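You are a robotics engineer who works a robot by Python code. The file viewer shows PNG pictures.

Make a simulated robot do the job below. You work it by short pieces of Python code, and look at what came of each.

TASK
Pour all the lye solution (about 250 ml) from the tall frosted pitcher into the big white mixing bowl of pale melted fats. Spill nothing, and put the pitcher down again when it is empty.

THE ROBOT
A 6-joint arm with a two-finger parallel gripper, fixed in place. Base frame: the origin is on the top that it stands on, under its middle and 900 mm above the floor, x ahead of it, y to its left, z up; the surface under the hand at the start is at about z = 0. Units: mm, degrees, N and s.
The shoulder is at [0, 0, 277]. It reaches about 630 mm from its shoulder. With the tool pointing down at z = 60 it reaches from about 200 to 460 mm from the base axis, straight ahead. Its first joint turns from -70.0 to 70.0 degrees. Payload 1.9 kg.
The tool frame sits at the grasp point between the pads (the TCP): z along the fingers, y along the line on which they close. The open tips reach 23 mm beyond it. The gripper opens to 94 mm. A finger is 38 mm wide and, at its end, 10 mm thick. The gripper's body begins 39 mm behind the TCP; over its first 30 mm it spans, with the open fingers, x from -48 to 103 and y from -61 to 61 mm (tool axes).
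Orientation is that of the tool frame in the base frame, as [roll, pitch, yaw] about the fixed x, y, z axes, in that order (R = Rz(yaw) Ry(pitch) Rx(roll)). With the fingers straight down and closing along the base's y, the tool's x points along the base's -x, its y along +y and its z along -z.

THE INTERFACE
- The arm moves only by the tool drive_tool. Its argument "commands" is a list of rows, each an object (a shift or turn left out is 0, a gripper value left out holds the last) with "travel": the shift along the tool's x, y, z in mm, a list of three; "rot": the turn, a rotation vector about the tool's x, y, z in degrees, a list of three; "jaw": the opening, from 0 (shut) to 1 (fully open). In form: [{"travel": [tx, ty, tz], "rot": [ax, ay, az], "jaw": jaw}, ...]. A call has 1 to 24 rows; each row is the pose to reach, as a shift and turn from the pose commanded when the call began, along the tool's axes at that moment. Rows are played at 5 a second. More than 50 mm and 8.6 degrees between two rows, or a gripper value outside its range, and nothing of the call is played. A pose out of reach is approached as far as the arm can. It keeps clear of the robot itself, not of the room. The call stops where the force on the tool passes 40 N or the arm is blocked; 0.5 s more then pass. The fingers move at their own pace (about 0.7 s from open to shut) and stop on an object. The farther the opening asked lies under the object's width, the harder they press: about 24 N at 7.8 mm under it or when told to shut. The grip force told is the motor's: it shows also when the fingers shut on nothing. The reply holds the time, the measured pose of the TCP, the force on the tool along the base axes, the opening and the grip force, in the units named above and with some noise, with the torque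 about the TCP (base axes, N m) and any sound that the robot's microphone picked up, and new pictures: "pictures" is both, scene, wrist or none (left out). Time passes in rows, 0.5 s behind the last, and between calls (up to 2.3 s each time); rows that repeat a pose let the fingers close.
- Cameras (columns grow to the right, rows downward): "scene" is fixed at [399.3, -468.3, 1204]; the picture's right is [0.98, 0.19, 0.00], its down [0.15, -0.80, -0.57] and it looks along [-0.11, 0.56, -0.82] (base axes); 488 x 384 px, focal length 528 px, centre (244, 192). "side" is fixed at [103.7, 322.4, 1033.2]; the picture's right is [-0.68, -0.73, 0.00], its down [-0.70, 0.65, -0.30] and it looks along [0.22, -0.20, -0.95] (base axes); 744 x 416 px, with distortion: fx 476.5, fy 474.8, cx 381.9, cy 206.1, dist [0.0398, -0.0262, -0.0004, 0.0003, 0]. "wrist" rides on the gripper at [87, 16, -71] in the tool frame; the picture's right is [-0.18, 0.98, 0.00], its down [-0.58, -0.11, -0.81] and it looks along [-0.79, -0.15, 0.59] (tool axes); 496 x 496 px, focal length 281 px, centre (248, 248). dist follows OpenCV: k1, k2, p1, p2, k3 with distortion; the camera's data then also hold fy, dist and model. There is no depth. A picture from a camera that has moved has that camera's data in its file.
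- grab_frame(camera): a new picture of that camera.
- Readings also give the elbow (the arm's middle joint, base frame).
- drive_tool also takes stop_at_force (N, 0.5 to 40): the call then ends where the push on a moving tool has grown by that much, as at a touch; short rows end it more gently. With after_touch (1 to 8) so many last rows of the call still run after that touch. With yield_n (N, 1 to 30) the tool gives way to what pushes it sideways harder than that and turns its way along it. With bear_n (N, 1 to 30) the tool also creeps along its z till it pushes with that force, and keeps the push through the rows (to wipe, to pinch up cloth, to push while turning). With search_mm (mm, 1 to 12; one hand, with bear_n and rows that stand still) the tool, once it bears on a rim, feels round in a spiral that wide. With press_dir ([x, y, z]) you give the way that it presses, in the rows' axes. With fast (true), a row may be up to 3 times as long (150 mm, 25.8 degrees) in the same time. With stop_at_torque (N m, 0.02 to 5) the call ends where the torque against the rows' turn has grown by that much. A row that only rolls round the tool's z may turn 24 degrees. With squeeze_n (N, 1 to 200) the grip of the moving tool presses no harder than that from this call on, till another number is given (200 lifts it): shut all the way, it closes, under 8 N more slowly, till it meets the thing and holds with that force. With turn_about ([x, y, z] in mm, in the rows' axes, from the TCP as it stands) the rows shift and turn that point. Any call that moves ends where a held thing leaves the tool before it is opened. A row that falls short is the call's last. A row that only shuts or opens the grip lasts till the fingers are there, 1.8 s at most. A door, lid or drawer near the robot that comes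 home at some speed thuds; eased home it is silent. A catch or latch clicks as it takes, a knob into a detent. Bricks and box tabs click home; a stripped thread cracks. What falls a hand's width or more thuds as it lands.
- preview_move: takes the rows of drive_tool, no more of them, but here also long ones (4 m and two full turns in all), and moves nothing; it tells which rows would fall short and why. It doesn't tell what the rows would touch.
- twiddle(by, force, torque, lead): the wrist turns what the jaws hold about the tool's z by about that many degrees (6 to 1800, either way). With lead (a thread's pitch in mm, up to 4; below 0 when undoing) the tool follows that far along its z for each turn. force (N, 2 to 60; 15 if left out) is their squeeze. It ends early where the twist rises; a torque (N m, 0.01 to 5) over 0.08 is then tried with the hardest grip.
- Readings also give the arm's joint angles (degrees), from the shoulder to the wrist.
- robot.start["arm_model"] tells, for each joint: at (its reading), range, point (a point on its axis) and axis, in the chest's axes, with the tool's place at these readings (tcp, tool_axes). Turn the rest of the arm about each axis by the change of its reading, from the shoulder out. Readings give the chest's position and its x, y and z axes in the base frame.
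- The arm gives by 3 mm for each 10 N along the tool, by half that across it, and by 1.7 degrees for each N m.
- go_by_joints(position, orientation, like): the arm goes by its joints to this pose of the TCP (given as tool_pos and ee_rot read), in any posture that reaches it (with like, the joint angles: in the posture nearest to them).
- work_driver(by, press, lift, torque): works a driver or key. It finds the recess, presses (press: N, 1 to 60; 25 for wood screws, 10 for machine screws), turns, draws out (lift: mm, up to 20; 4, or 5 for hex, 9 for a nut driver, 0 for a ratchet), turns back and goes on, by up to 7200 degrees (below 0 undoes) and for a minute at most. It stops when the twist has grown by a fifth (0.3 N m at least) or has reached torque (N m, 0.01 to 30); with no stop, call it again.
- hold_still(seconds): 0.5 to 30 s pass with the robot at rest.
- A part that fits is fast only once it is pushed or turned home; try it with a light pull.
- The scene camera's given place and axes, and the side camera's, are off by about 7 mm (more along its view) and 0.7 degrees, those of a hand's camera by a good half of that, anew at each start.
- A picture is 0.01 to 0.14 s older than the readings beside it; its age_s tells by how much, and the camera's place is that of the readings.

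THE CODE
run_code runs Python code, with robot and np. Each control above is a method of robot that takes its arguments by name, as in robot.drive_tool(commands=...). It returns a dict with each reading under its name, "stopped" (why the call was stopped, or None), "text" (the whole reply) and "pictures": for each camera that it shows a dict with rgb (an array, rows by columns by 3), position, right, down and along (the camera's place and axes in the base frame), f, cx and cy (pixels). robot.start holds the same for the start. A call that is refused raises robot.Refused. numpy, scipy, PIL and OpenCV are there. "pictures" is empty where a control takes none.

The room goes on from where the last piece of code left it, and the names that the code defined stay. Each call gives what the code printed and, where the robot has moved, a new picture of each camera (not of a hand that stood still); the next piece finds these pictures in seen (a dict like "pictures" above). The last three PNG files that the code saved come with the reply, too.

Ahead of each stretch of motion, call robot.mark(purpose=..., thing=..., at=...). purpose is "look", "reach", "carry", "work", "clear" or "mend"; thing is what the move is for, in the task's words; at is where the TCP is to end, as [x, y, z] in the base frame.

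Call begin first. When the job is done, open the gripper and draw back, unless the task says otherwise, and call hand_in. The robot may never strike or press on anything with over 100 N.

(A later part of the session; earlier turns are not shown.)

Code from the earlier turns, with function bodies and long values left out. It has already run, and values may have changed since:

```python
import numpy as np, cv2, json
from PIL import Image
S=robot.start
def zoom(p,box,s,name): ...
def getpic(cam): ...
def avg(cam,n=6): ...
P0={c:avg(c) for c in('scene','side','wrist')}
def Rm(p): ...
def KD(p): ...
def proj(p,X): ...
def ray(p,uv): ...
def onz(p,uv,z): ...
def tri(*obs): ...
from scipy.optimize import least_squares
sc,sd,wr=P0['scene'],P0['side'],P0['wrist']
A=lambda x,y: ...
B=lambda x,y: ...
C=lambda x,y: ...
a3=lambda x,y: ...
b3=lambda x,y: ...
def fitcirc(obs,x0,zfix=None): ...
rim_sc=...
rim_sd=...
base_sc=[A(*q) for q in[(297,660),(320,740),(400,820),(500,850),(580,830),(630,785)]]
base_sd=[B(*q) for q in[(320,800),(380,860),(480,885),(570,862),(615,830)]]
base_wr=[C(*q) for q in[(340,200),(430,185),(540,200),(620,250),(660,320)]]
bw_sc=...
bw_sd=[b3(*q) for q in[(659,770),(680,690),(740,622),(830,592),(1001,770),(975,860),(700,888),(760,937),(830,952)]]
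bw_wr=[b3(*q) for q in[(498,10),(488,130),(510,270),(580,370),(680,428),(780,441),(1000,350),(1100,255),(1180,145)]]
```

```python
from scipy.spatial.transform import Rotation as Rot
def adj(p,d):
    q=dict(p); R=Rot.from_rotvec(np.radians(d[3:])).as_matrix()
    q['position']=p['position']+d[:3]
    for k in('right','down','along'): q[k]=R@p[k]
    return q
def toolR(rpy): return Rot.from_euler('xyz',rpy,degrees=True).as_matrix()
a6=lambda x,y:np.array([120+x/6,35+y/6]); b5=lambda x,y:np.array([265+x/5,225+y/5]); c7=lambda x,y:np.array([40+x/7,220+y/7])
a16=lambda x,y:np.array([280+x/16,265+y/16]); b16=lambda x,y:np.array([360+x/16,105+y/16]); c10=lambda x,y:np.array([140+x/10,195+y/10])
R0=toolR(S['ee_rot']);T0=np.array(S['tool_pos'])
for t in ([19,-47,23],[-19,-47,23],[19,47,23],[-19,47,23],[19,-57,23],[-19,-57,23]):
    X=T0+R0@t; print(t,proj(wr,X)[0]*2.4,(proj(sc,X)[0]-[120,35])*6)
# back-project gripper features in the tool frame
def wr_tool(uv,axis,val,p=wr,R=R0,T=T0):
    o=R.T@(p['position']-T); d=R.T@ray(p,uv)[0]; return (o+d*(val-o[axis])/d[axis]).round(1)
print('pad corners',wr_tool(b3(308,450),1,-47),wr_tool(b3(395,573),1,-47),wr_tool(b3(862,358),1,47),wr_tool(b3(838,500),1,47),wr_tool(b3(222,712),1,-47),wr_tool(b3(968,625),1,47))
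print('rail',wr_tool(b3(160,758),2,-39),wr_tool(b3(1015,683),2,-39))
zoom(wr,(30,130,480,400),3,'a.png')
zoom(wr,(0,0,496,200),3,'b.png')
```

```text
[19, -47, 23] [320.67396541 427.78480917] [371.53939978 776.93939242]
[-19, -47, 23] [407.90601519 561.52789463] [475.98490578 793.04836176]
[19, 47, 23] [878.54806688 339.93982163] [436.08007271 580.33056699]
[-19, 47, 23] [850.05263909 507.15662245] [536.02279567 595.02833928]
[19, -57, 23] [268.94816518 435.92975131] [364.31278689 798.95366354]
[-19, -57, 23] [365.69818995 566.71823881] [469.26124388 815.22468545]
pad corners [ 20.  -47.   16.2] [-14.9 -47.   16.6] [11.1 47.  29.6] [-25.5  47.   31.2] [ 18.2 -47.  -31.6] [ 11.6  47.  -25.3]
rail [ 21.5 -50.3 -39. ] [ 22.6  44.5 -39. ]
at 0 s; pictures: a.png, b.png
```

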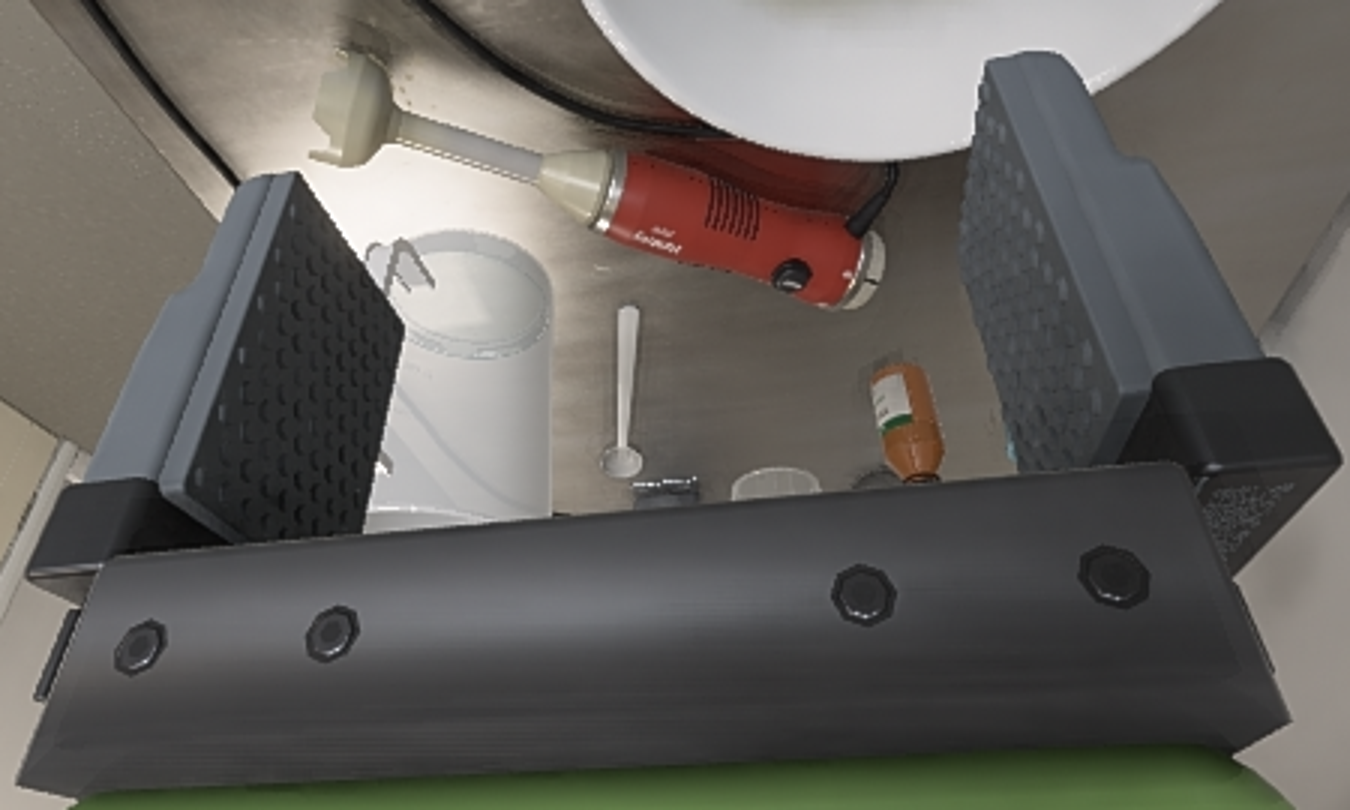

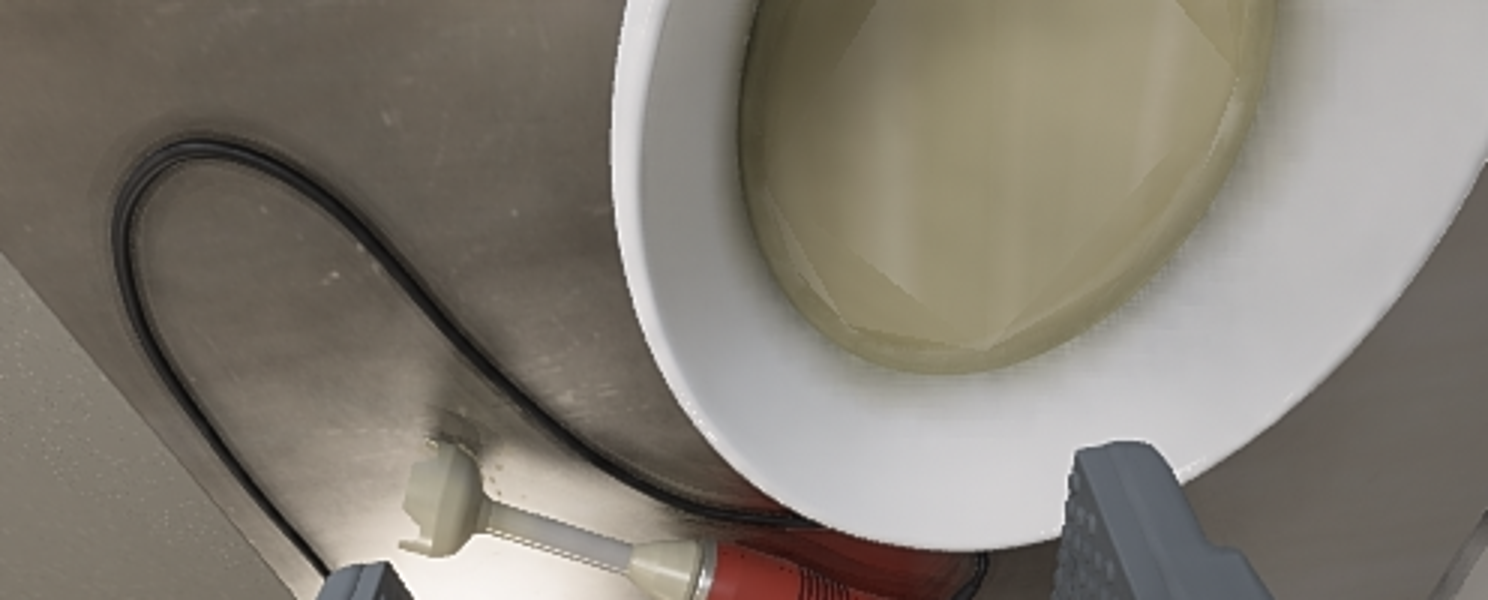

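```python
w3=lambda x,y:np.array([30+x/3,130+y/3]); v3=lambda x,y:np.array([x/3,y/3])
def rayerr_circle(p,uvs,c,r,z):
    # pixel distance of points to projected circle
    t=np.linspace(0,2*np.pi,361); X=np.c_[c[0]+r*np.cos(t),c[1]+r*np.sin(t),np.full_like(t,z)]
    out=[]
    for uv in uvs:
        Q=onz(p,uv,z)[0]; v=Q[:2]-c; n=np.linalg.norm(v); a=np.arctan2(v[1],v[0])
        q=proj(p,[[c[0]+r*np.cos(a+e),c[1]+r*np.sin(a+e),z] for e in(0,0.01)])
        tn=q[1]-q[0]; tn/=np.linalg.norm(tn); d=uv-q[0]; out.append(tn[0]*d[1]-tn[1]*d[0])
    return np.array(out)
pts=dict(
 spoon=([('sc',a3(1367,962)),('sd',b3(631,182)),('wr',w3(622,461))],[797,85,8]),
 spend=([('sc',A(636,394)),('sd',B(138,830)),('wr',C(838,365))],[572,140,3]),
 btn=([('sc',a3(1014,686)),('sd',b3(671,483)),('wr',w3(792,277))],[498,265,50]),
 cap=([('sc',a3(1291,600)),('sd',b3(420,350))],[718,357,97]),
 cup1=([('sc',a3(1252,537)),('sd',b3(349,486))],[709,490,40]),
 cup2=([('sc',a3(1256,461)),('sd',b3(252,550))],[716,590,40]),
 spout=([('sc',A(880,430)),('sd',B(232,170))],[612,32,204]),
 logo=([('sc',A(318,155)),('sd',b3(773,464)),('wr',C(903,213))],[440,190,50]),
 gun=([('sc',c7(137,453)),('sd',b3(1428,840))],[-170,0,40]),
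 vent=([('sc',a6(268,205)),('sd',b5(630,897))],[60,330,420]),
 ht1=([('sc',a16(560,240)),('sd',b16(170,265)),('wr',c10(205,920))],[450,40,180]),
 hb1=([('sc',a16(525,665)),('sd',b16(148,678)),('wr',c10(347,305))],[455,40,60]),
)
cups={'cup1','cup2'}
bw_sc=[a6(*q) for q in[(350,880),(375,975),(440,1055),(540,1112),(660,1133),(790,1115),(900,1050),(965,965),(983,870),(950,770),(870,690),(770,645),(680,636),(590,645)]]
bw_sd=[b5(*q) for q in[(48,460),(75,335),(150,215),(270,135),(400,109),(500,120),(762,470),(745,590),(690,730),(70,590),(140,715),(260,820),(400,863)]]
bw_wr=[v3(*q) for q in[(624,5),(611,140),(625,280),(680,410),(770,498),(880,543),(970,550),(1050,540),(1200,480),(1330,375),(1420,265),(1480,170)]]
liq_sc=[a6(*q) for q in[(476,970),(510,875),(590,820),(700,800),(810,830),(875,900),(888,965),(495,1040)]]
liq_sd=[b5(*q) for q in[(183,470),(215,355),(300,270),(410,238),(648,480),(610,605),(520,690),(410,716),(290,675),(205,575)]]
liq_wr=[v3(*q) for q in[(757,5),(738,120),(760,245),(840,340),(950,375),(1080,340),(1200,220),(1270,60)]]
rb_sc=[c7(*q) for q in[(430,740),(520,800),(620,817),(740,790),(830,715),(880,620)]]
names=list(pts)
def unpack(x):
    cams=dict(sc=adj(sc,x[0:6]),sd=adj(sd,x[6:12]),wr=adj(wr,x[12:18]))
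    return cams,x[18:34],x[34:].reshape(-1,3)
def res(x,verbose=False):
    cams,g,X=unpack(x); r={}
    r['prior']=np.r_[x[0:3]/6,x[3:6]/.5,x[6:9]/6,x[9:12]/.5,x[12:15]/3,x[15:18]/.35]
    for n,Xi in zip(names,X):
        r[n]=np.concatenate([proj(cams[c],Xi)[0]-uv for c,uv in pts[n][0]])/(1.5 if n in('ht1','hb1','vent') else .8)
    pc=g[0:2]; 
    r['rim']=np.r_[rayerr_circle(cams['sc'],rim_sc,pc,g[2],g[3]),rayerr_circle(cams['sd'],rim_sd,pc,g[2],g[3])]/.7
    r['base']=np.r_[rayerr_circle(cams['sc'],base_sc[1:],pc,g[4],2),rayerr_circle(cams['sd'],base_sd,pc,g[4],2),rayerr_circle(cams['wr'],base_wr,pc,g[4],2)]/.7
    bc=g[5:7]
    r['bowl']=np.r_[rayerr_circle(cams['sc'],bw_sc,bc,g[7],g[8]),rayerr_circle(cams['sd'],bw_sd,bc,g[7],g[8]),rayerr_circle(cams['wr'],bw_wr,bc,g[7],g[8])]/1.
    r['liq']=np.r_[rayerr_circle(cams['sc'],liq_sc,bc,g[9],g[10]),rayerr_circle(cams['sd'],liq_sd,bc,g[9],g[10]),rayerr_circle(cams['wr'],liq_wr,bc,g[9],g[10])]/1.2
    r['rb']=rayerr_circle(cams['sc'],rb_sc,np.zeros(2),g[11],0)/.6
    r['z']=np.array([(X[names.index('spend')][2]-3)/2,(X[names.index('spoon')][2]-6)/3])
    r['fing']=np.r_[proj(cams['sc'],T0+R0@[19,-57,23])[0]-a6(416,840),proj(cams['sc'],T0+R0@[-19,-57,23])[0]-a6(522,851)]/.8
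    r['pads']=np.r_[proj(cams['wr'],T0+R0@[g[12],-47,g[13]])[0]-w3(300,173),proj(cams['wr'],T0+R0@[-g[12],-47,g[13]])[0]-w3(405,325),proj(cams['wr'],T0+R0@[g[12],47,g[13]])[0]-w3(987,60),proj(cams['wr'],T0+R0@[-g[12],47,g[13]])[0]-w3(958,245),(g[12]-18.5)/1,(g[13]-23)/1]/1.5
    r['camb']=(proj(cams['sd'],[71.6-g[14],247.9,414.6+g[15]])[0]-b5(900,583))/1.5
    r['cambp']=np.array([(g[14]-8)/4,(g[15]-6)/4])
    if verbose:
        for k,v in r.items(): print(k,v.round(1))
    return np.concatenate(list(r.values()))
x0=np.r_[np.zeros(18),[520,30,72,205,60,210,320,136,110,90,45,90,18.5,23,8,6],np.concatenate([pts[n][1] for n in names])]
fit=least_squares(res,x0,loss='soft_l1',max_nfev=40)
cams,g,X=unpack(fit.x); res(fit.x,True)
print(fit.x[:18].reshape(3,6).round(2)); print(g.round(1))
for n,Xi in zip(names,X): print(n,Xi.round(1))
```

```text
prior [-0.3 -0.2  1.   0.4  2.8 -0.9  1.2 -0.5 -0.9 -0.6  0.9  0.1 -0.2  0.8
  0.2  0.5  1.7 -0.3]
spoon [-0.3  0.1 -0.2 -0.  -0.   0.6]
spend [-0.1 -0.9  0.8 -0.4  0.2  0.5]
btn [0.2 0.2 0.2 0.4 0.  0.2]
cap [ 0.3 -0.2  0.2  0.1]
cup1 [-0.3  0.2 -0.2 -0.1]
cup2 [ 0.8 -0.4  0.5  0.3]
spout [ 0.1 -0.   0.1  0.1]
logo [0.5 0.2 0.5 0.7 0.1 0.3]
gun [-0.5 -0.1 -0.3 -0.1]
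vent [ 0.5 -0.   0.2  0.1]
ht1 [ 0.4 -0.1  0.1  0.2 -0.2 -0. ]
hb1 [ 0.4  0.1  0.3  0.5 -0.   0.2]
rim [-0.5 -0.1  0.3  0.4  0.6 -0.2 -0.1 -0.5 -0.   0.7 -0.3 -0.2  0.7 -0.5
 -0.4  0.2  1.5  0.6 -0.1 -0.7 -0.5]
base [ 0.2  0.3  0.9  0.4 -0.6  0.2  0.6  0.2 -0.2 -0.4 -0.8 -0.8  0.3 -0.1
 -0.4]
bowl [ 2.7  1.4  0.5  0.2  0.1  0.5  0.2  0.2 -0.1 -0.4 -0.3  0.3  0.1  0.6
 -0.5  0.1  0.9  0.5 -0.2 -0.2 -0.3  0.4  4.7 -1.9 -2.2  0.7  3.8 -0.3
 -1.6 -1.2 -0.2 -0.   0.3  0.6  1.2  1.7  0.2 -1.1 -0.9]
liq [-0.2  0.4  0.1  0.3  0.7  0.5  0.1 -0.6  0.1  0.6  0.6  0.3 -0.1 -0.
  0.1 -0.2 -1.  -0.6  0.8  0.2 -0.3 -1.5 -0.3  1.  -0.3 -0.2]
rb [-0.1 -1.2 -0.7  1.   0.6  0.4]
z [-1.1 -0.5]
fing [ 0.1 -0.1 -0.2  0.5]
pads [ 0.8 -0.9  0.4 -0.6 -0.2  0.4  0.1  1.8 -0.5 -0.5]
camb [ 0.9 -0.7]
cambp [-0.1 -0.2]
[[-2.04 -1.44  5.76  0.21  1.38 -0.44]
 [ 7.3  -2.95 -5.48 -0.28  0.47  0.07]
 [-0.68  2.33  0.49  0.17  0.59 -0.12]]
[506.4  29.9  75.9 218.5  62.6 196.6 319.  132.  126.3  92.1  56.6  87.6
  17.8  22.3   7.7   5.1]
spoon [776.1  86.    4.5]
spend [551.9 141.4   0.7]
btn [479.8 263.3  54.5]
cap [695.4 347.8 115.2]
cup1 [683.6 476.3  30.2]
cup2 [690.5 572.4  29. ]
spout [594.6  31.4 216.4]
logo [430.8 185.1  55.9]
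gun [-176.2   -0.4   38.9]
vent [ 60.  345.3 454.6]
ht1 [433.1  40.  195.8]
hb1 [439.9  39.4  60.2]
at 0 s; pictures: none, as the robot has not moved
```

```python
SC,SD,WR=cams['sc'],cams['sd'],cams['wr']; D=fit.x[:18].reshape(3,6)
def ony(p,uv,y):
    d=ray(p,uv); return (p['position']+d*((y-p['position'][1])/d[:,1])[:,None]).round(1)
print('scene near side y=17.5')
for n,q in dict(top_root=(555,365),top_in=(245,358),top_out=(175,345),bot_in=(225,715),bot_out=(150,690),bot_root=(520,795)).items(): print(n,ony(SC,a16(*q),17.5))
print('scene far side y=40')
for n,q in dict(top_root=(560,228),top_out=(195,215),bot_root=(525,655),bot_in=(230,600)).items(): print(n,ony(SC,a16(*q),40))
print('side near y=40')
for n,q in dict(top_root=(170,265),top_out=(432,525),top_in=(400,510),bot_out=(428,920),bot_in=(392,890),bot_root=(148,678),mid_out=(440,700),mid_in=(395,700)).items(): print(n,ony(SD,b16(*q),40))
print('side far y=17.5')
for n,q in dict(top_root=(265,168),top_out=(555,490),bot_out=(525,840),bot_root=(235,610)).items(): print(n,ony(SD,b16(*q),17.5))
print('wrist y=40')
for n,q in dict(bot_out=(233,143),bot_root=(347,305),mid=(180,320),top_root=(205,920)).items(): print(n,ony(WR,c10(*q),40))
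print('head',tri((SC,a6(390,225)),(SD,b5(440,860))),tri((SC,a6(205,360)),(SD,b5(775,770))))
print('mast foot',tri((SC,a6(50,1005)),(SD,b5(1135,680))))
def draw(p,box,s,name,curves,pts=()):
    im=Image.fromarray(p['rgb']).crop(box); im=np.array(im.resize((int(im.width*s),int(im.height*s)),Image.BICUBIC))
    for c in curves:
        uv=(proj(p,c)-box[:2])*s; cv2.polylines(im,[uv.round().astype(np.int32)],False,(255,0,0),1,cv2.LINE_AA)
    for c in pts:
        uv=(proj(p,c)[0]-box[:2])*s; cv2.circle(im,tuple(int(v) for v in uv),4,(0,255,0),1)
    Image.fromarray(im).save(name)
def circ(c,r,z):
    t=np.linspace(0,2*np.pi,73); return np.c_[c[0]+r*np.cos(t),c[1]+r*np.sin(t),np.full_like(t,z)]
cur=[circ(g[:2],g[2],g[3]),circ(g[:2],g[4],2),circ(g[5:7],g[7],g[8]),circ(g[5:7],g[9],g[10])]
draw(SC,(170,130,410,360),5,'a.png',cur); draw(SD,(260,40,440,410),4,'b.png',cur); draw(WR,(130,0,496,320),3,'c.png',cur)
```

```text
scene near side y=17.5
top_root [[432.8  17.5 204. ]]
top_in [[393.2  17.5 191.8]]
top_out [[383.9  17.5 192.4]]
bot_in [[396.9  17.5  76.2]]
bot_out [[385.9  17.5  80.7]]
bot_root [[439.7  17.5  65. ]]
scene far side y=40
top_root [[431.6  40.  198. ]]
top_out [[384.   40.  185.4]]
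bot_root [[438.3  40.   62.3]]
bot_in [[395.3  40.   64.9]]
side near y=40
top_root [[433.6  40.  196.7]]
top_out [[387.3  40.  196.2]]
top_in [[392.8  40.  191.8]]
bot_out [[384.6  40.   77.1]]
bot_in [[391.7  40.   75.1]]
bot_root [[440.7  40.   64. ]]
mid_out [[384.5  40.  149.7]]
mid_in [[392.4  40.  136.5]]
side far y=17.5
top_root [[441.2  17.5 181.9]]
top_out [[388.5  17.5 172. ]]
bot_out [[388.9  17.5  61.3]]
bot_root [[447.7  17.5  41.8]]
wrist y=40
bot_out [[389.4  40.   65.6]]
bot_root [[438.5  40.   60.7]]
mid [[387.   40.  108.8]]
top_root [[433.8  40.  195.5]]
head (array([ 93.2, 373.7, 425. ]), [array([ 0.4, -0.1]), array([0.6, 0.3])]) (array([ 48.8, 300.5, 421.1]), [array([ 2.8, -0.2]), array([4.4, 2.4])])
mast foot (array([-32.4, 184.1, 163.8]), [array([-0.2, -0. ]), array([-0.2, -0.1])])
at 0 s; pictures: a.png, b.png, c.png
```

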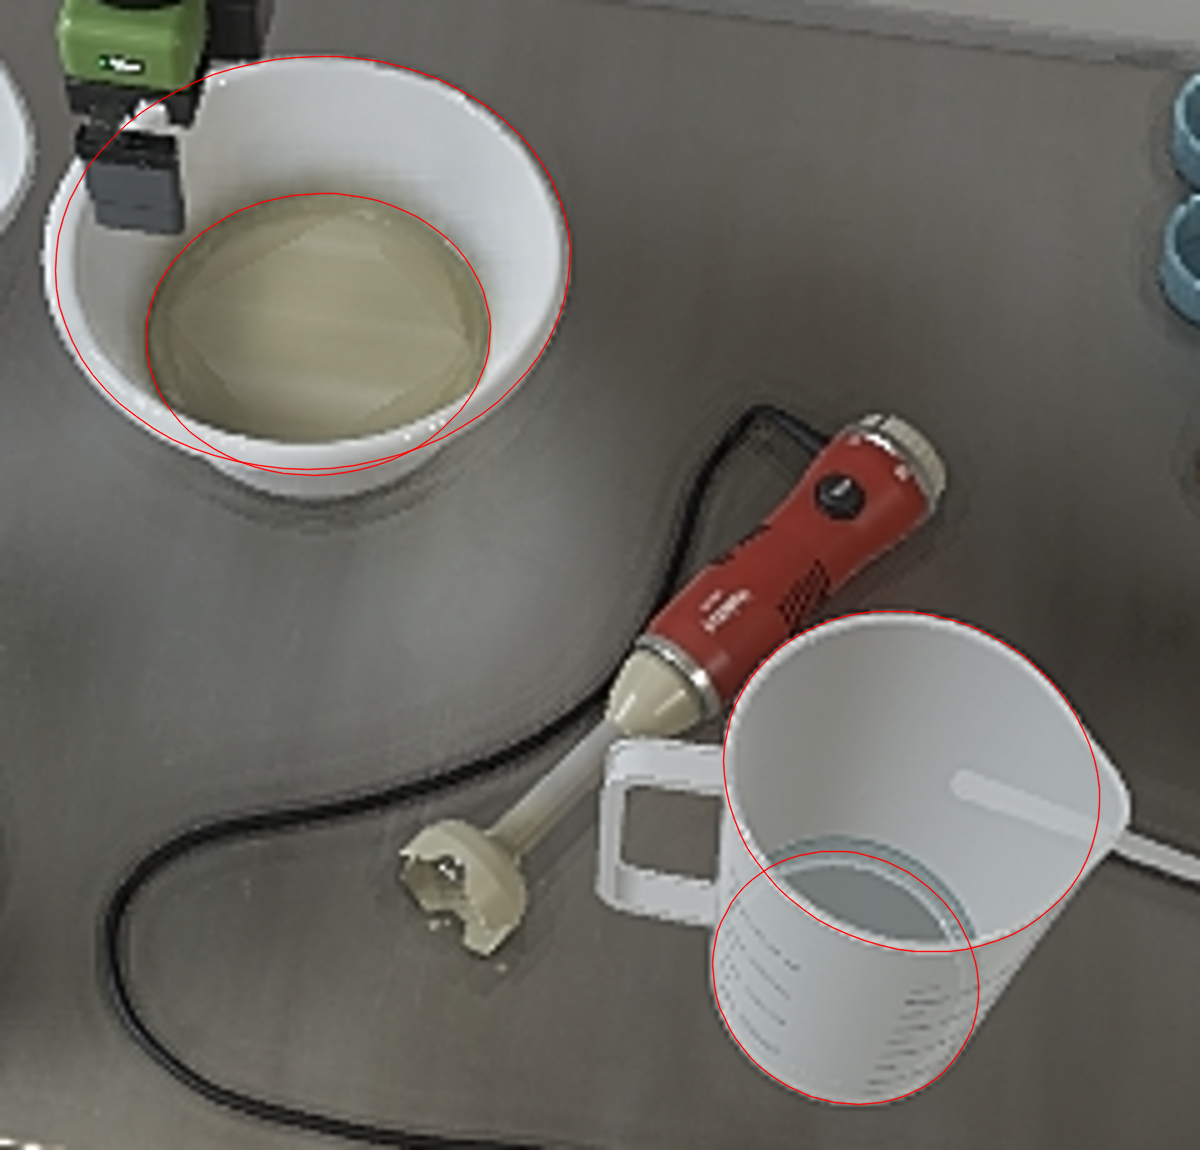

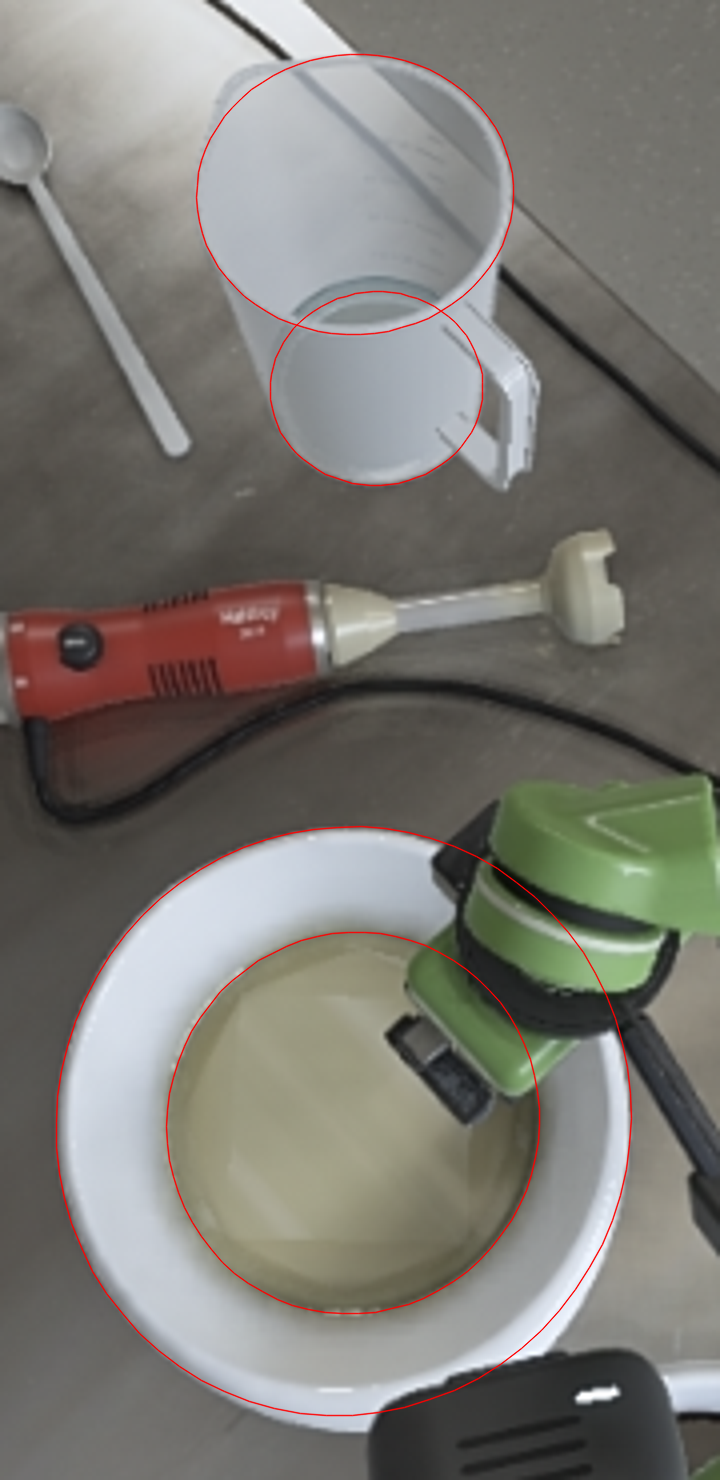

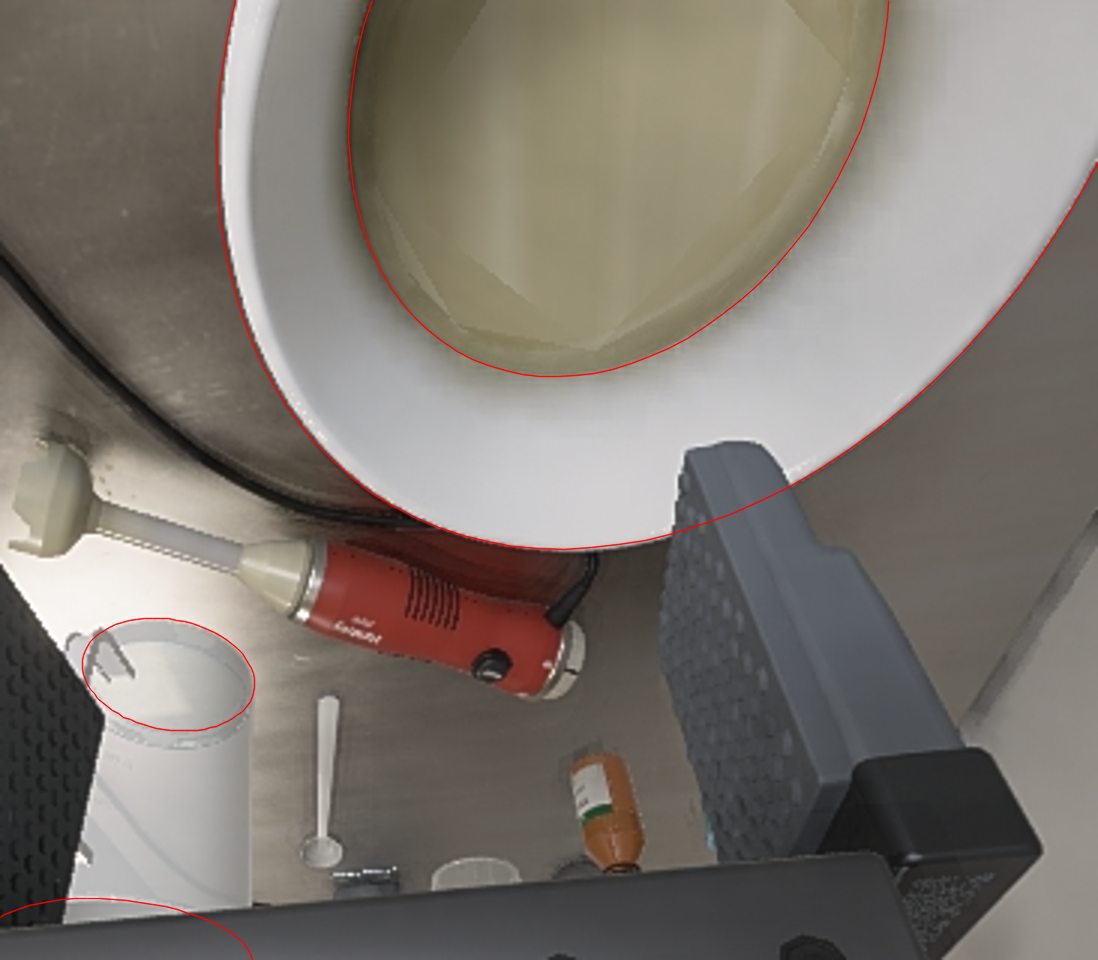

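```python
M=S['arm_model']; idx=[0,1,3,4,5,6]
q0=np.array(M['at'])[idx]; rng=np.array(M['range'])[idx]; JP=np.array(M['point'])[idx]+[0,0,277]; JA=np.array(M['axis'])[idx]; JA/=np.linalg.norm(JA,axis=1)[:,None]
TC=np.array(M['tcp'])+[0,0,277]; TR=np.array(M['tool_axes']).T
def fk(q,full=False):
    R=np.eye(3);t=np.zeros(3);ps=[]
    for i in range(6):
        ps.append(R@JP[i]+t)
        Ri=Rot.from_rotvec(JA[i]*np.radians(q[i]-q0[i])).as_matrix()
        t=t+R@(JP[i]-Ri@JP[i]);R=R@Ri
    return (R@TC+t,R@TR,np.array(ps)) if full else (R@TC+t,R@TR)
def ik(p,R,qi,lim=True):
    def r(q):
        a,b=fk(q); return np.r_[a-p,200*Rot.from_matrix(b@R.T).as_rotvec(),0.003*(q-qi)]
    s=least_squares(r,np.clip(qi,rng[:,0]+1e-3,rng[:,1]-1e-3) if lim else qi,bounds=(rng[:,0],rng[:,1]) if lim else(-np.inf,np.inf))
    return s.x,np.linalg.norm(s.fun[:6])
def allik(p,R):
    out=[]
    for q4 in(-120,-40,40,120):
        for q5 in(-80,80):
          for q6 in(-100,100):
            q,e=ik(p,R,np.array([-np.degrees(np.arctan2(p[1],p[0])),30,90,q4,q5,q6]))
            if e<1 and not any(np.abs(q-o).max()<3 for o in out): out.append(q)
    return np.round(out,0)
Rz=lambda a:Rot.from_euler('z',a,degrees=True).as_matrix(); Ry=lambda a:Rot.from_euler('y',a,degrees=True).as_matrix(); Rx=lambda a:Rot.from_euler('x',a,degrees=True).as_matrix()
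Hdown=np.array([[0,0,1],[0,1,0],[-1,0,0.]]) # camera beneath
Hup=Hdown@Rz(180)
PB=np.array([506.4,30,0]); G=np.array([408,30,181.]); LIP=np.array([594.,30,216]); BC=np.array([196.6,319])
for nm,H in(('up',Hup),('down',Hdown)):
  for th in(0,15):
    Rg=Ry(th)@H
    print(nm,th,'grasp',allik(G,Rg).tolist(),'pre',allik(G-60*Rg[:,2],Rg).tolist())
    for psi in(90,120):
      for phi in(70,103):
        Rp=Rz(psi)@Ry(phi); L=np.r_[BC-40*np.array([np.cos(np.radians(psi)),np.sin(np.radians(psi))]),175 if phi<80 else 150]
        print('   ',psi,phi,allik(L+Rp@(G-LIP),Rp@Rg).tolist())
```

```text
up 0 grasp [[-7.0, 60.0, 125.0, 46.0, -116.0, -141.0], [-7.0, 60.0, 125.0, 148.0, 116.0, -38.0]] pre [[-9.0, 62.0, 141.0, 69.0, -147.0, -117.0], [-9.0, 62.0, 141.0, 131.0, 147.0, -55.0]]
    90 70 [[-33.0, 2.0, 106.0, -141.0, -73.0, -44.0], [-33.0, 2.0, 106.0, -1.0, 73.0, 95.0]]
    90 103 [[-59.0, 38.0, 48.0, -138.0, -133.0, 16.0], [-59.0, 38.0, 48.0, -56.0, 133.0, 99.0]]
    120 70 [[-27.0, 24.0, 75.0, -129.0, -99.0, -65.0], [-27.0, 24.0, 75.0, -10.0, 99.0, 54.0]]
    120 103 [[-59.0, 38.0, 49.0, -149.0, -123.0, -19.0], [-59.0, 38.0, 49.0, -54.0, 123.0, 75.0]]
up 15 grasp [[-7.0, 50.0, 127.0, 32.0, -85.0, -156.0], [-7.0, 50.0, 127.0, 162.0, 85.0, -25.0]] pre [[-9.0, 45.0, 144.0, 40.0, -101.0, -147.0], [-9.0, 45.0, 144.0, 158.0, 101.0, -30.0]]
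    90 70 [[-40.0, 7.0, 97.0, -151.0, -86.0, -25.0], [-40.0, 7.0, 97.0, -21.0, 86.0, 104.0]]
    90 103 []
    120 70 [[-35.0, 24.0, 72.0, -144.0, -100.0, -55.0], [-35.0, 24.0, 72.0, -26.0, 100.0, 63.0]]
    120 103 [[-64.0, 45.0, 39.0, -148.0, -144.0, -5.0], [-64.0, 45.0, 39.0, -81.0, 144.0, 62.0]]
down 0 grasp [[-7.0, 60.0, 125.0, 46.0, -116.0, 39.0], [-7.0, 60.0, 125.0, 148.0, 116.0, 142.0]] pre [[-9.0, 62.0, 141.0, 69.0, -147.0, 63.0], [-9.0, 62.0, 141.0, 131.0, 147.0, 125.0]]
    90 70 [[-33.0, 2.0, 106.0, -141.0, -73.0, 136.0], [-33.0, 2.0, 106.0, -1.0, 73.0, -85.0]]
    90 103 [[-59.0, 38.0, 48.0, -138.0, -133.0, -164.0], [-59.0, 38.0, 48.0, -56.0, 133.0, -81.0]]
    120 70 [[-27.0, 24.0, 75.0, -129.0, -99.0, 115.0], [-27.0, 24.0, 75.0, -10.0, 99.0, -126.0]]
    120 103 [[-59.0, 38.0, 49.0, -149.0, -123.0, 161.0], [-59.0, 38.0, 49.0, -54.0, 123.0, -105.0]]
down 15 grasp [[-7.0, 50.0, 127.0, 32.0, -85.0, 24.0], [-7.0, 50.0, 127.0, 162.0, 85.0, 155.0]] pre [[-9.0, 45.0, 144.0, 40.0, -101.0, 33.0], [-9.0, 45.0, 144.0, 158.0, 101.0, 150.0]]
    90 70 [[-41.0, 7.0, 97.0, -151.0, -86.0, 155.0], [-41.0, 7.0, 97.0, -21.0, 86.0, -76.0]]
    90 103 []
    120 70 [[-35.0, 24.0, 72.0, -144.0, -100.0, 125.0], [-35.0, 24.0, 72.0, -26.0, 100.0, -117.0]]
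    120 103 [[-64.0, 45.0, 39.0, -81.0, 144.0, -118.0]]
at 0 s; pictures: none, as the robot has not moved
```

```python
Rpre=Ry(12)@Hup; Ppre=np.array([358,30,228.])
qpre,e=ik(Ppre,Rpre,np.array([-7,50,127,160,100,-30.])); print(qpre.round(1),e)
print('joint path')
for s in np.linspace(0,1,11):
    q=q0+(qpre-q0)*s; p,R=fk(q); print(round(s,1),p.round(0),'z',R[:,2].round(2),'cam',(p+R@[87,16,-71]).round(0))
print('geodesic')
rv=Rot.from_matrix(R0.T@Rpre).as_rotvec(); print(np.degrees(np.linalg.norm(rv)),rv)
for sg in(1,-1):
    a=np.linalg.norm(rv); r=rv if sg==1 else -rv/a*(2*np.pi-a)
    q=q0.copy(); W0=T0-167*R0[:,2]; W1=Ppre-167*Rpre[:,2]
    for s in np.linspace(0,1,13):
        R=R0@Rot.from_rotvec(r*s).as_matrix(); p=T0+(Ppre-T0)*s; q,e=ik(p,R,q); print(sg,round(s,2),q.round(0),round(e,1),R[:,2].round(2),(p+R@[87,16,-71]).round(0))
```

```text
[ -8.7  37.8 143.5 160.1  94.9 -28.4] 8.386346180372133e-05
joint path
0.0 [159. 232. 344.] z [-0.  0. -1.] cam [ 72. 248. 415.]
0.1 [128. 242. 322.] z [-0.32  0.11 -0.94] cam [ 70. 254. 419.]
0.2 [108. 258. 317.] z [-0.56  0.28 -0.78] cam [ 83. 261. 428.]
0.3 [107. 278. 324.] z [-0.66  0.51 -0.55] cam [110. 264. 437.]
0.4 [129. 295. 335.] z [-0.6   0.74 -0.3 ] cam [149. 259. 441.]
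0.5 [172. 302. 343.] z [-0.37  0.92 -0.1 ] cam [195. 244. 438.]
0.6 [230. 289. 340.] z [-0.04  1.    0.04] cam [239. 215. 426.]
0.7 [289. 254. 325.] z [0.34 0.94 0.09] cam [277. 175. 406.]
0.8 [338. 194. 298.] z [0.69 0.73 0.04] cam [303. 125. 381.]
0.9 [364. 117. 264.] z [ 0.92  0.4  -0.07] cam [313.  70. 354.]
1.0 [358.  30. 228.] z [ 0.98 -0.   -0.21] cam [307.  14. 328.]
geodesic
179.93700017090987 [-1.97850498e+00 -2.12833822e-03  2.43889533e+00]
1 0.0 [-56.  12.  88. -29.  95.  27.] 0.0 [-0.  0. -1.] [ 72. 249. 415.]
1 0.08 [-48.   7.  99. -16.  79.  35.] 0.0 [ 0.02  0.16 -0.99] [ 92. 237. 408.]
1 0.17 [-39.   2. 109.  -3.  64.  38.] 0.0 [ 0.06  0.32 -0.95] [114. 224. 402.]
1 0.25 [-30.  -0. 118.  13.  51.  36.] 0.0 [ 0.14  0.45 -0.88] [136. 210. 397.]
1 0.33 [-22.  -1. 126.  35.  41.  26.] 0.0 [ 0.24  0.55 -0.8 ] [158. 193. 392.]
1 0.42 [-14.  -0. 134.  62.  37.   8.] 0.0 [ 0.36  0.61 -0.71] [180. 175. 387.]
1 0.5 [ -8.   3. 140.  90.  40. -14.] 0.0 [ 0.49  0.63 -0.6 ] [202. 154. 381.]
1 0.58 [ -4.   8. 145. 110.  49. -31.] 0.0 [ 0.62  0.61 -0.5 ] [222. 132. 375.]
1 0.67 [ -2.  14. 147. 121.  59. -38.] 5.4 [ 0.73  0.55 -0.41] [242. 109. 368.]
1 0.75 [ -1.  21. 147. 130.  70. -40.] 11.3 [ 0.83  0.45 -0.32] [260.  86. 360.]
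1 0.83 [ -3.  28. 147. 139.  82. -41.] 11.1 [ 0.91  0.31 -0.26] [277.  61. 350.]
1 0.92 [ -6.  34. 147. 149.  93. -37.] 3.2 [ 0.96  0.16 -0.22] [293.  37. 340.]
1 1.0 [ -9.  38. 144. 160.  95. -28.] 0.0 [ 0.98  0.   -0.21] [307.  14. 328.]
-1 0.0 [-56.  12.  88. -29.  95.  27.] 0.0 [-0.  0. -1.] [ 72. 249. 415.]
-1 0.08 [-55.  16.  86. -38. 103.  12.] 0.0 [ 0.01 -0.16 -0.99] [ 86. 226. 403.]
-1 0.17 [-54.  19.  86. -47. 106.  -1.] 0.0 [ 0.06 -0.31 -0.95] [101. 202. 392.]
-1 0.25 [-54.  22.  88. -56. 107. -11.] 0.0 [ 0.14 -0.44 -0.88] [118. 177. 383.]
-1 0.33 [-54.  23.  93. -63. 103. -18.] 0.0 [ 0.24 -0.54 -0.8 ] [136. 154. 375.]
-1 0.42 [-54.  24.  99. -71.  98. -22.] 0.0 [ 0.36 -0.61 -0.71] [156. 130. 368.]
-1 0.5 [-53.  24. 107. -79.  91. -23.] 0.0 [ 0.49 -0.63 -0.6 ] [177. 109. 361.]
-1 0.58 [-51.  25. 116. -90.  84. -21.] 0.0 [ 0.61 -0.61 -0.5 ] [198.  88. 356.]
-1 0.67 [ -48.   26.  125. -104.   79.  -18.] 0.0 [ 0.73 -0.55 -0.41] [221.  70. 351.]
-1 0.75 [ -43.   27.  134. -124.   78.  -14.] 0.0 [ 0.83 -0.45 -0.32] [243.  53. 345.]
-1 0.83 [ -34.   30.  140. -148.   82.  -12.] 0.0 [ 0.91 -0.32 -0.26] [265.  39. 340.]
-1 0.92 [ -26.   32.  141. -164.   84.  -20.] 14.8 [ 0.96 -0.16 -0.22] [286.  26. 334.]
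-1 1.0 [ -22.   31.  137. -164.   73.  -31.] 50.2 [ 0.98  0.   -0.21] [307.  14. 328.]
at 0 s; pictures: none, as the robot has not moved
```

```python
cmdP=T0.copy(); cmdR=R0.copy()
def rows_from(poses,P=None,R=None):
    P=cmdP if P is None else P; R=cmdR if R is None else R
    rows=[]
    for t in poses:
        p,Rr=t[0],t[1]
        row=dict(travel=(R.T@(p-P)).round(2).tolist(),rot=np.degrees(Rot.from_matrix(R.T@Rr).as_rotvec()).round(3).tolist())
        if len(t)>2 and t[2] is not None: row['jaw']=round(float(t[2]),3)
        rows.append(row)
    return rows
def steps(poses,P=None,R=None):
    P=cmdP if P is None else P; R=cmdR if R is None else R; o=[]
    for t in poses:
        o.append((np.linalg.norm(t[0]-P),np.degrees(Rot.from_matrix(R.T@t[1]).magnitude()))); P,R=t[0],t[1]
    return np.round(o,1)
def trap(n,up,down):
    v=np.minimum(1,np.minimum((np.arange(n)+1)/(up+1),(n-np.arange(n))/(down+1))); return np.cumsum(v)/v.sum()
Rpre=R0@Rot.from_rotvec(rv*175/179.937).as_matrix(); Ppre=np.array([360,34,230.])
qpre,e=ik(Ppre,Rpre,qpre); print(qpre.round(1),e)
rv1=Rot.from_matrix(R0.T@Rpre).as_rotvec()
poses=[];q=q0.copy()
for s in trap(24,3,3):
    qq=q0+(qpre-q0)*s; W=fk(qq,True)[2][4]; R=R0@Rot.from_rotvec(rv1*s).as_matrix()
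    p=W+167.1*R[:,2]+(1-s)*(T0-fk(q0)[0]); q,e=ik(p,R,q); poses.append((p,R,1-0.38*np.clip((s-.3)/.6,0,1)))
    print(round(s,2),p.round(0),q.round(0),round(e,1),(p+R@[87,16,-71]).round(0))
print(steps(poses).max(0))
r=robot.preview_move(commands=rows_from(poses)); print(r['text'])
```

```text
[ -7.2  37.2 143.1 156.   93.5 -31.2] 2.8438634497205916e-05
0.01 [161. 236. 340.] [-55.  13.  89. -27.  92.  29.] 0.0 [ 75. 253. 411.]
0.04 [168. 242. 333.] [-54.  13.  90. -23.  87.  33.] 0.0 [ 82. 260. 405.]
0.07 [177. 250. 322.] [-52.  14.  92. -18.  79.  38.] 0.0 [ 94. 271. 396.]
0.12 [191. 259. 310.] [-50.  15.  95. -11.  69.  44.] 0.0 [110. 282. 386.]
0.17 [206. 267. 299.] [-48.  16.  97.  -4.  60.  48.] 0.0 [128. 292. 377.]
0.21 [222. 272. 290.] [-45.  18. 100.   4.  50.  51.] 0.0 [146. 298. 370.]
0.26 [238. 275. 281.] [-43.  19. 103.  13.  41.  52.] 0.0 [165. 302. 364.]
0.31 [254. 275. 274.] [-41.  20. 105.  24.  33.  50.] 0.0 [184. 303. 360.]
0.36 [270. 273. 269.] [-38.  21. 108.  40.  26.  43.] 0.0 [203. 300. 356.]
0.4 [285. 268. 264.] [-36.  22. 110.  62.  21.  28.] 0.0 [222. 294. 354.]
0.45 [301. 260. 260.] [-34.  24. 113.  90.  20.   6.] 0.0 [240. 286. 353.]
0.5 [315. 250. 257.] [-31.  25. 116. 114.  23. -14.] 0.0 [257. 274. 352.]
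0.55 [328. 238. 254.] [-29.  26. 118. 129.  28. -27.] 0.0 [273. 259. 351.]
0.6 [340. 223. 252.] [-27.  27. 121. 139.  35. -35.] 0.0 [287. 241. 351.]
0.64 [350. 206. 250.] [-25.  28. 124. 144.  43. -39.] 0.0 [299. 220. 350.]
0.69 [359. 186. 248.] [-22.  30. 126. 148.  50. -41.] 0.0 [309. 198. 350.]
0.74 [365. 165. 246.] [-20.  31. 129. 150.  58. -41.] 0.0 [317. 173. 349.]
0.79 [369. 143. 244.] [-18.  32. 131. 152.  65. -41.] 0.0 [322. 147. 347.]
0.83 [371. 120. 242.] [-15.  33. 134. 153.  72. -40.] 0.0 [324. 119. 345.]
0.88 [371.  96. 239.] [-13.  34. 137. 154.  79. -38.] 0.0 [323.  91. 342.]
0.93 [368.  71. 236.] [-11.  35. 139. 155.  85. -36.] 0.0 [320.  62. 338.]
0.96 [365.  52. 233.] [ -9.  36. 141. 155.  89. -34.] 0.0 [316.  41. 335.]
0.99 [362.  40. 231.] [ -8.  37. 142. 156.  92. -32.] 0.0 [312.  27. 332.]
1.0 [360.  34. 230.] [ -7.  37. 143. 156.  94. -31.] 0.0 [310.  20. 331.]
[25.   8.3]
every row is in reach
at 0 s; pictures: scene, wrist, side
```

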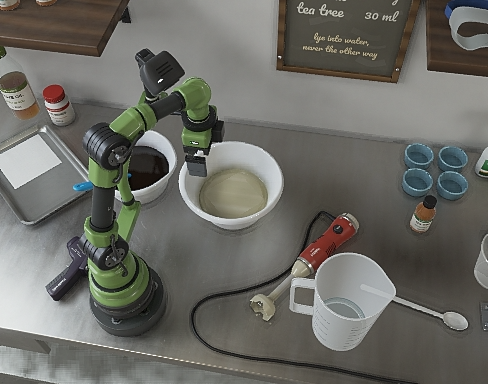

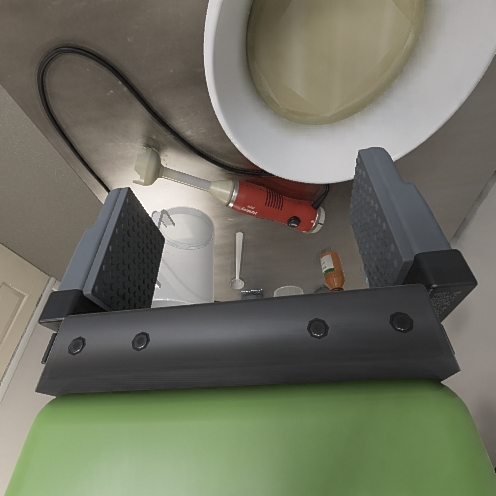

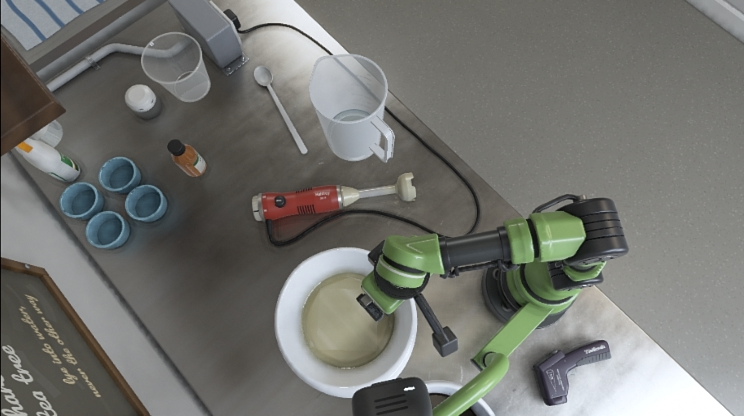

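```python
poses=[];q=q0.copy()
for s in trap(24,3,3):
    qq=q0+(qpre-q0)*s; qq[0]=q0[0]+(qpre[0]-q0[0])*(1-(1-s)**1.9)
    W=fk(qq,True)[2][4]; R=R0@Rot.from_rotvec(rv1*s).as_matrix()
    p=W+167.1*R[:,2]+(1-s)*(T0-fk(q0)[0]); p[2]+=22*np.sin(np.pi*s); q,e=ik(p,R,q); poses.append((p,R,1-0.38*np.clip((s-.3)/.6,0,1)))
    print(round(s,2),p.round(0),q.round(0),round(e,1),(p+R@[87,16,-71]).round(0))
print(steps(poses).max(0))
def go(poses,**kw):
    global cmdP,cmdR,last
    r=robot.drive_tool(commands=rows_from(poses),**kw); last=r
    if r['stopped'] is None: cmdP,cmdR=poses[-1][0].copy(),poses[-1][1].copy()
    else: cmdP,cmdR=np.array(r['tool_pos']),toolR(r['ee_rot'])
    print(r['text']); print('cmd',cmdP.round(1),'rot err',np.degrees(Rot.from_matrix(toolR(r['ee_rot'])@cmdR.T).as_rotvec()).round(2)); return r
pv=robot.preview_move(commands=rows_from(poses))['text']; print(pv)
if 'every row is in reach' in pv and steps(poses)[:,1].max()<8.6:
    robot.mark(purpose='reach',thing='handle of the tall frosted pitcher',at=Ppre.tolist())
    r=go(poses)
```

```text
0.01 [163. 235. 341.] [-55.  13.  89. -27.  93.  28.] 0.0 [ 77. 251. 412.]
0.04 [174. 238. 335.] [-52.  13.  90. -23.  88.  31.] 0.0 [ 88. 256. 407.]
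0.07 [189. 241. 327.] [-49.  14.  91. -18.  81.  34.] 0.0 [105. 261. 401.]
0.12 [209. 244. 318.] [-45.  15.  93. -11.  73.  38.] 0.0 [127. 267. 394.]
0.17 [228. 245. 310.] [-42.  16.  95.  -4.  64.  41.] 0.0 [149. 270. 388.]
0.21 [247. 244. 303.] [-38.  17.  97.   4.  57.  42.] 0.0 [171. 270. 384.]
0.26 [265. 241. 298.] [-34.  17. 100.  13.  49.  42.] 0.0 [192. 268. 380.]
0.31 [282. 236. 293.] [-31.  18. 102.  23.  43.  40.] 0.0 [212. 264. 378.]
0.36 [298. 230. 288.] [-28.  19. 105.  35.  37.  36.] 0.0 [231. 257. 376.]
0.4 [313. 222. 285.] [-25.  20. 108.  50.  32.  28.] 0.0 [249. 248. 375.]
0.45 [326. 212. 282.] [-23.  21. 111.  67.  30.  17.] 0.0 [266. 238. 374.]
0.5 [338. 201. 279.] [-20.  21. 113.  86.  29.   4.] 0.0 [281. 225. 374.]
0.55 [349. 189. 276.] [-18.  22. 116. 102.  32.  -9.] 0.0 [294. 210. 373.]
0.6 [358. 175. 273.] [-16.  23. 119. 116.  36. -19.] 0.0 [306. 194. 372.]
0.64 [366. 161. 270.] [-14.  25. 122. 126.  41. -26.] 0.0 [315. 176. 370.]
0.69 [371. 145. 266.] [-12.  26. 125. 133.  47. -31.] 0.0 [322. 156. 368.]
0.74 [375. 129. 262.] [-11.  27. 128. 139.  54. -34.] 0.0 [327. 136. 365.]
0.79 [377. 112. 258.] [-10.  29. 131. 143.  61. -36.] 0.0 [329. 115. 361.]
0.83 [377.  94. 253.] [ -9.  30. 134. 147.  69. -36.] 0.0 [329.  94. 356.]
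0.88 [375.  77. 247.] [ -8.  32. 136. 150.  76. -36.] 0.0 [327.  72. 350.]
0.93 [370.  59. 241.] [ -8.  34. 139. 152.  83. -35.] 0.0 [322.  51. 343.]
0.96 [366.  47. 236.] [ -7.  36. 141. 154.  88. -33.] 0.0 [316.  35. 337.]
0.99 [362.  38. 232.] [ -7.  37. 142. 155.  92. -32.] 0.0 [312.  25. 333.]
1.0 [360.  34. 230.] [ -7.  37. 143. 156.  94. -31.] 0.0 [310.  20. 331.]
[22.1  8.3]
every row is in reach
t: 5.3
tool_pos: [359.1, 33.2, 230.5]
ee_rot: [165.1, -77.7, 18.3]
ft_force: [-0.3, -0.7, 0.2]
torque: [0.01, 0.01, -0.02]
opening: 58.2
gripper_force: 0.1
joint angles: [-7.0, 37.1, 0.0, 143.3, 155.7, 94.0, -31.4]
elbow: [177.6, 19.8, 468.2]
joints allow a turn about the tool's z of: [200.0, -140.0]
chest position: [-0.3, 0.9, 276.8]
chest axes: [[1.0, 0.0, 0.0], [0.0, 1.0, 0.0], [0.0, 0.0, 1.0]]
cmd [360.1  33.9 229.9] rot err [-0.03 -0.2  -0.1 ]
at 5 s; pictures: scene, wrist, side
```

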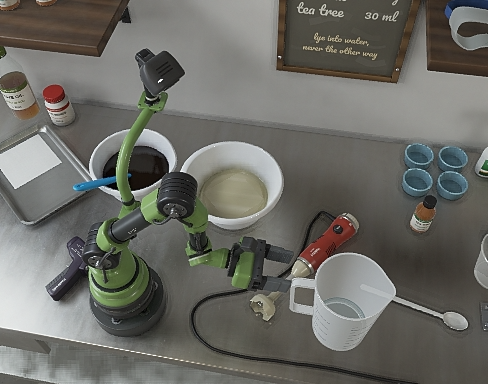

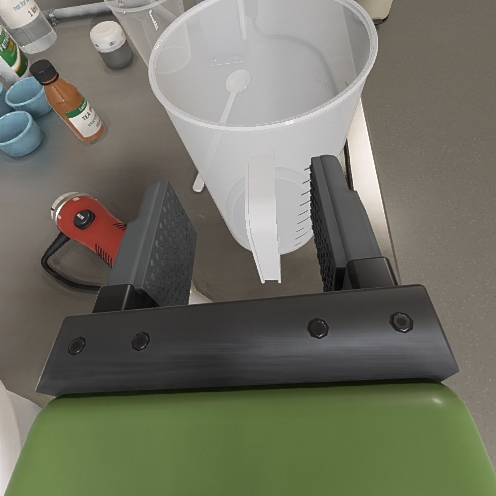

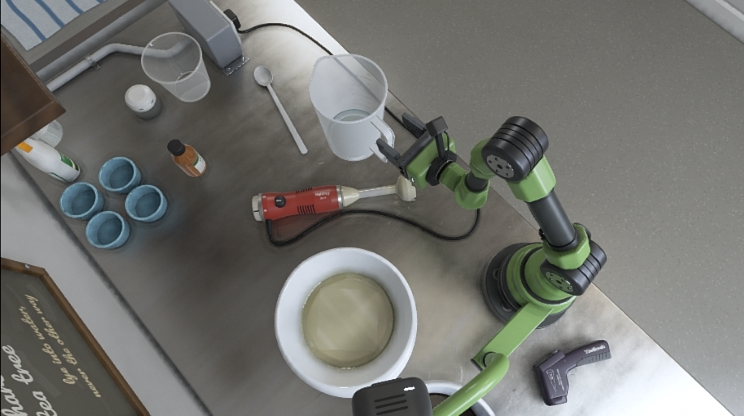

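```python
P1={c:avg(c) for c in('scene','side','wrist')}
T1=np.array(last['tool_pos']);R1=toolR(last['ee_rot'])
print(P1['wrist']['position'], R1.T@(P1['wrist']['position']-T1))
zoom(P1['wrist'],(135,0,395,300),4,'a.png')
zoom(P1['scene'],(215,225,335,325),9,'b.png')
zoom(P1['side'],(360,95,470,205),9,'c.png')
```

```text
[308.3  17.7 331.3] [ 87.17477093  17.66808463 -71.20342758]
at 5 s; pictures: a.png, b.png, c.png
```

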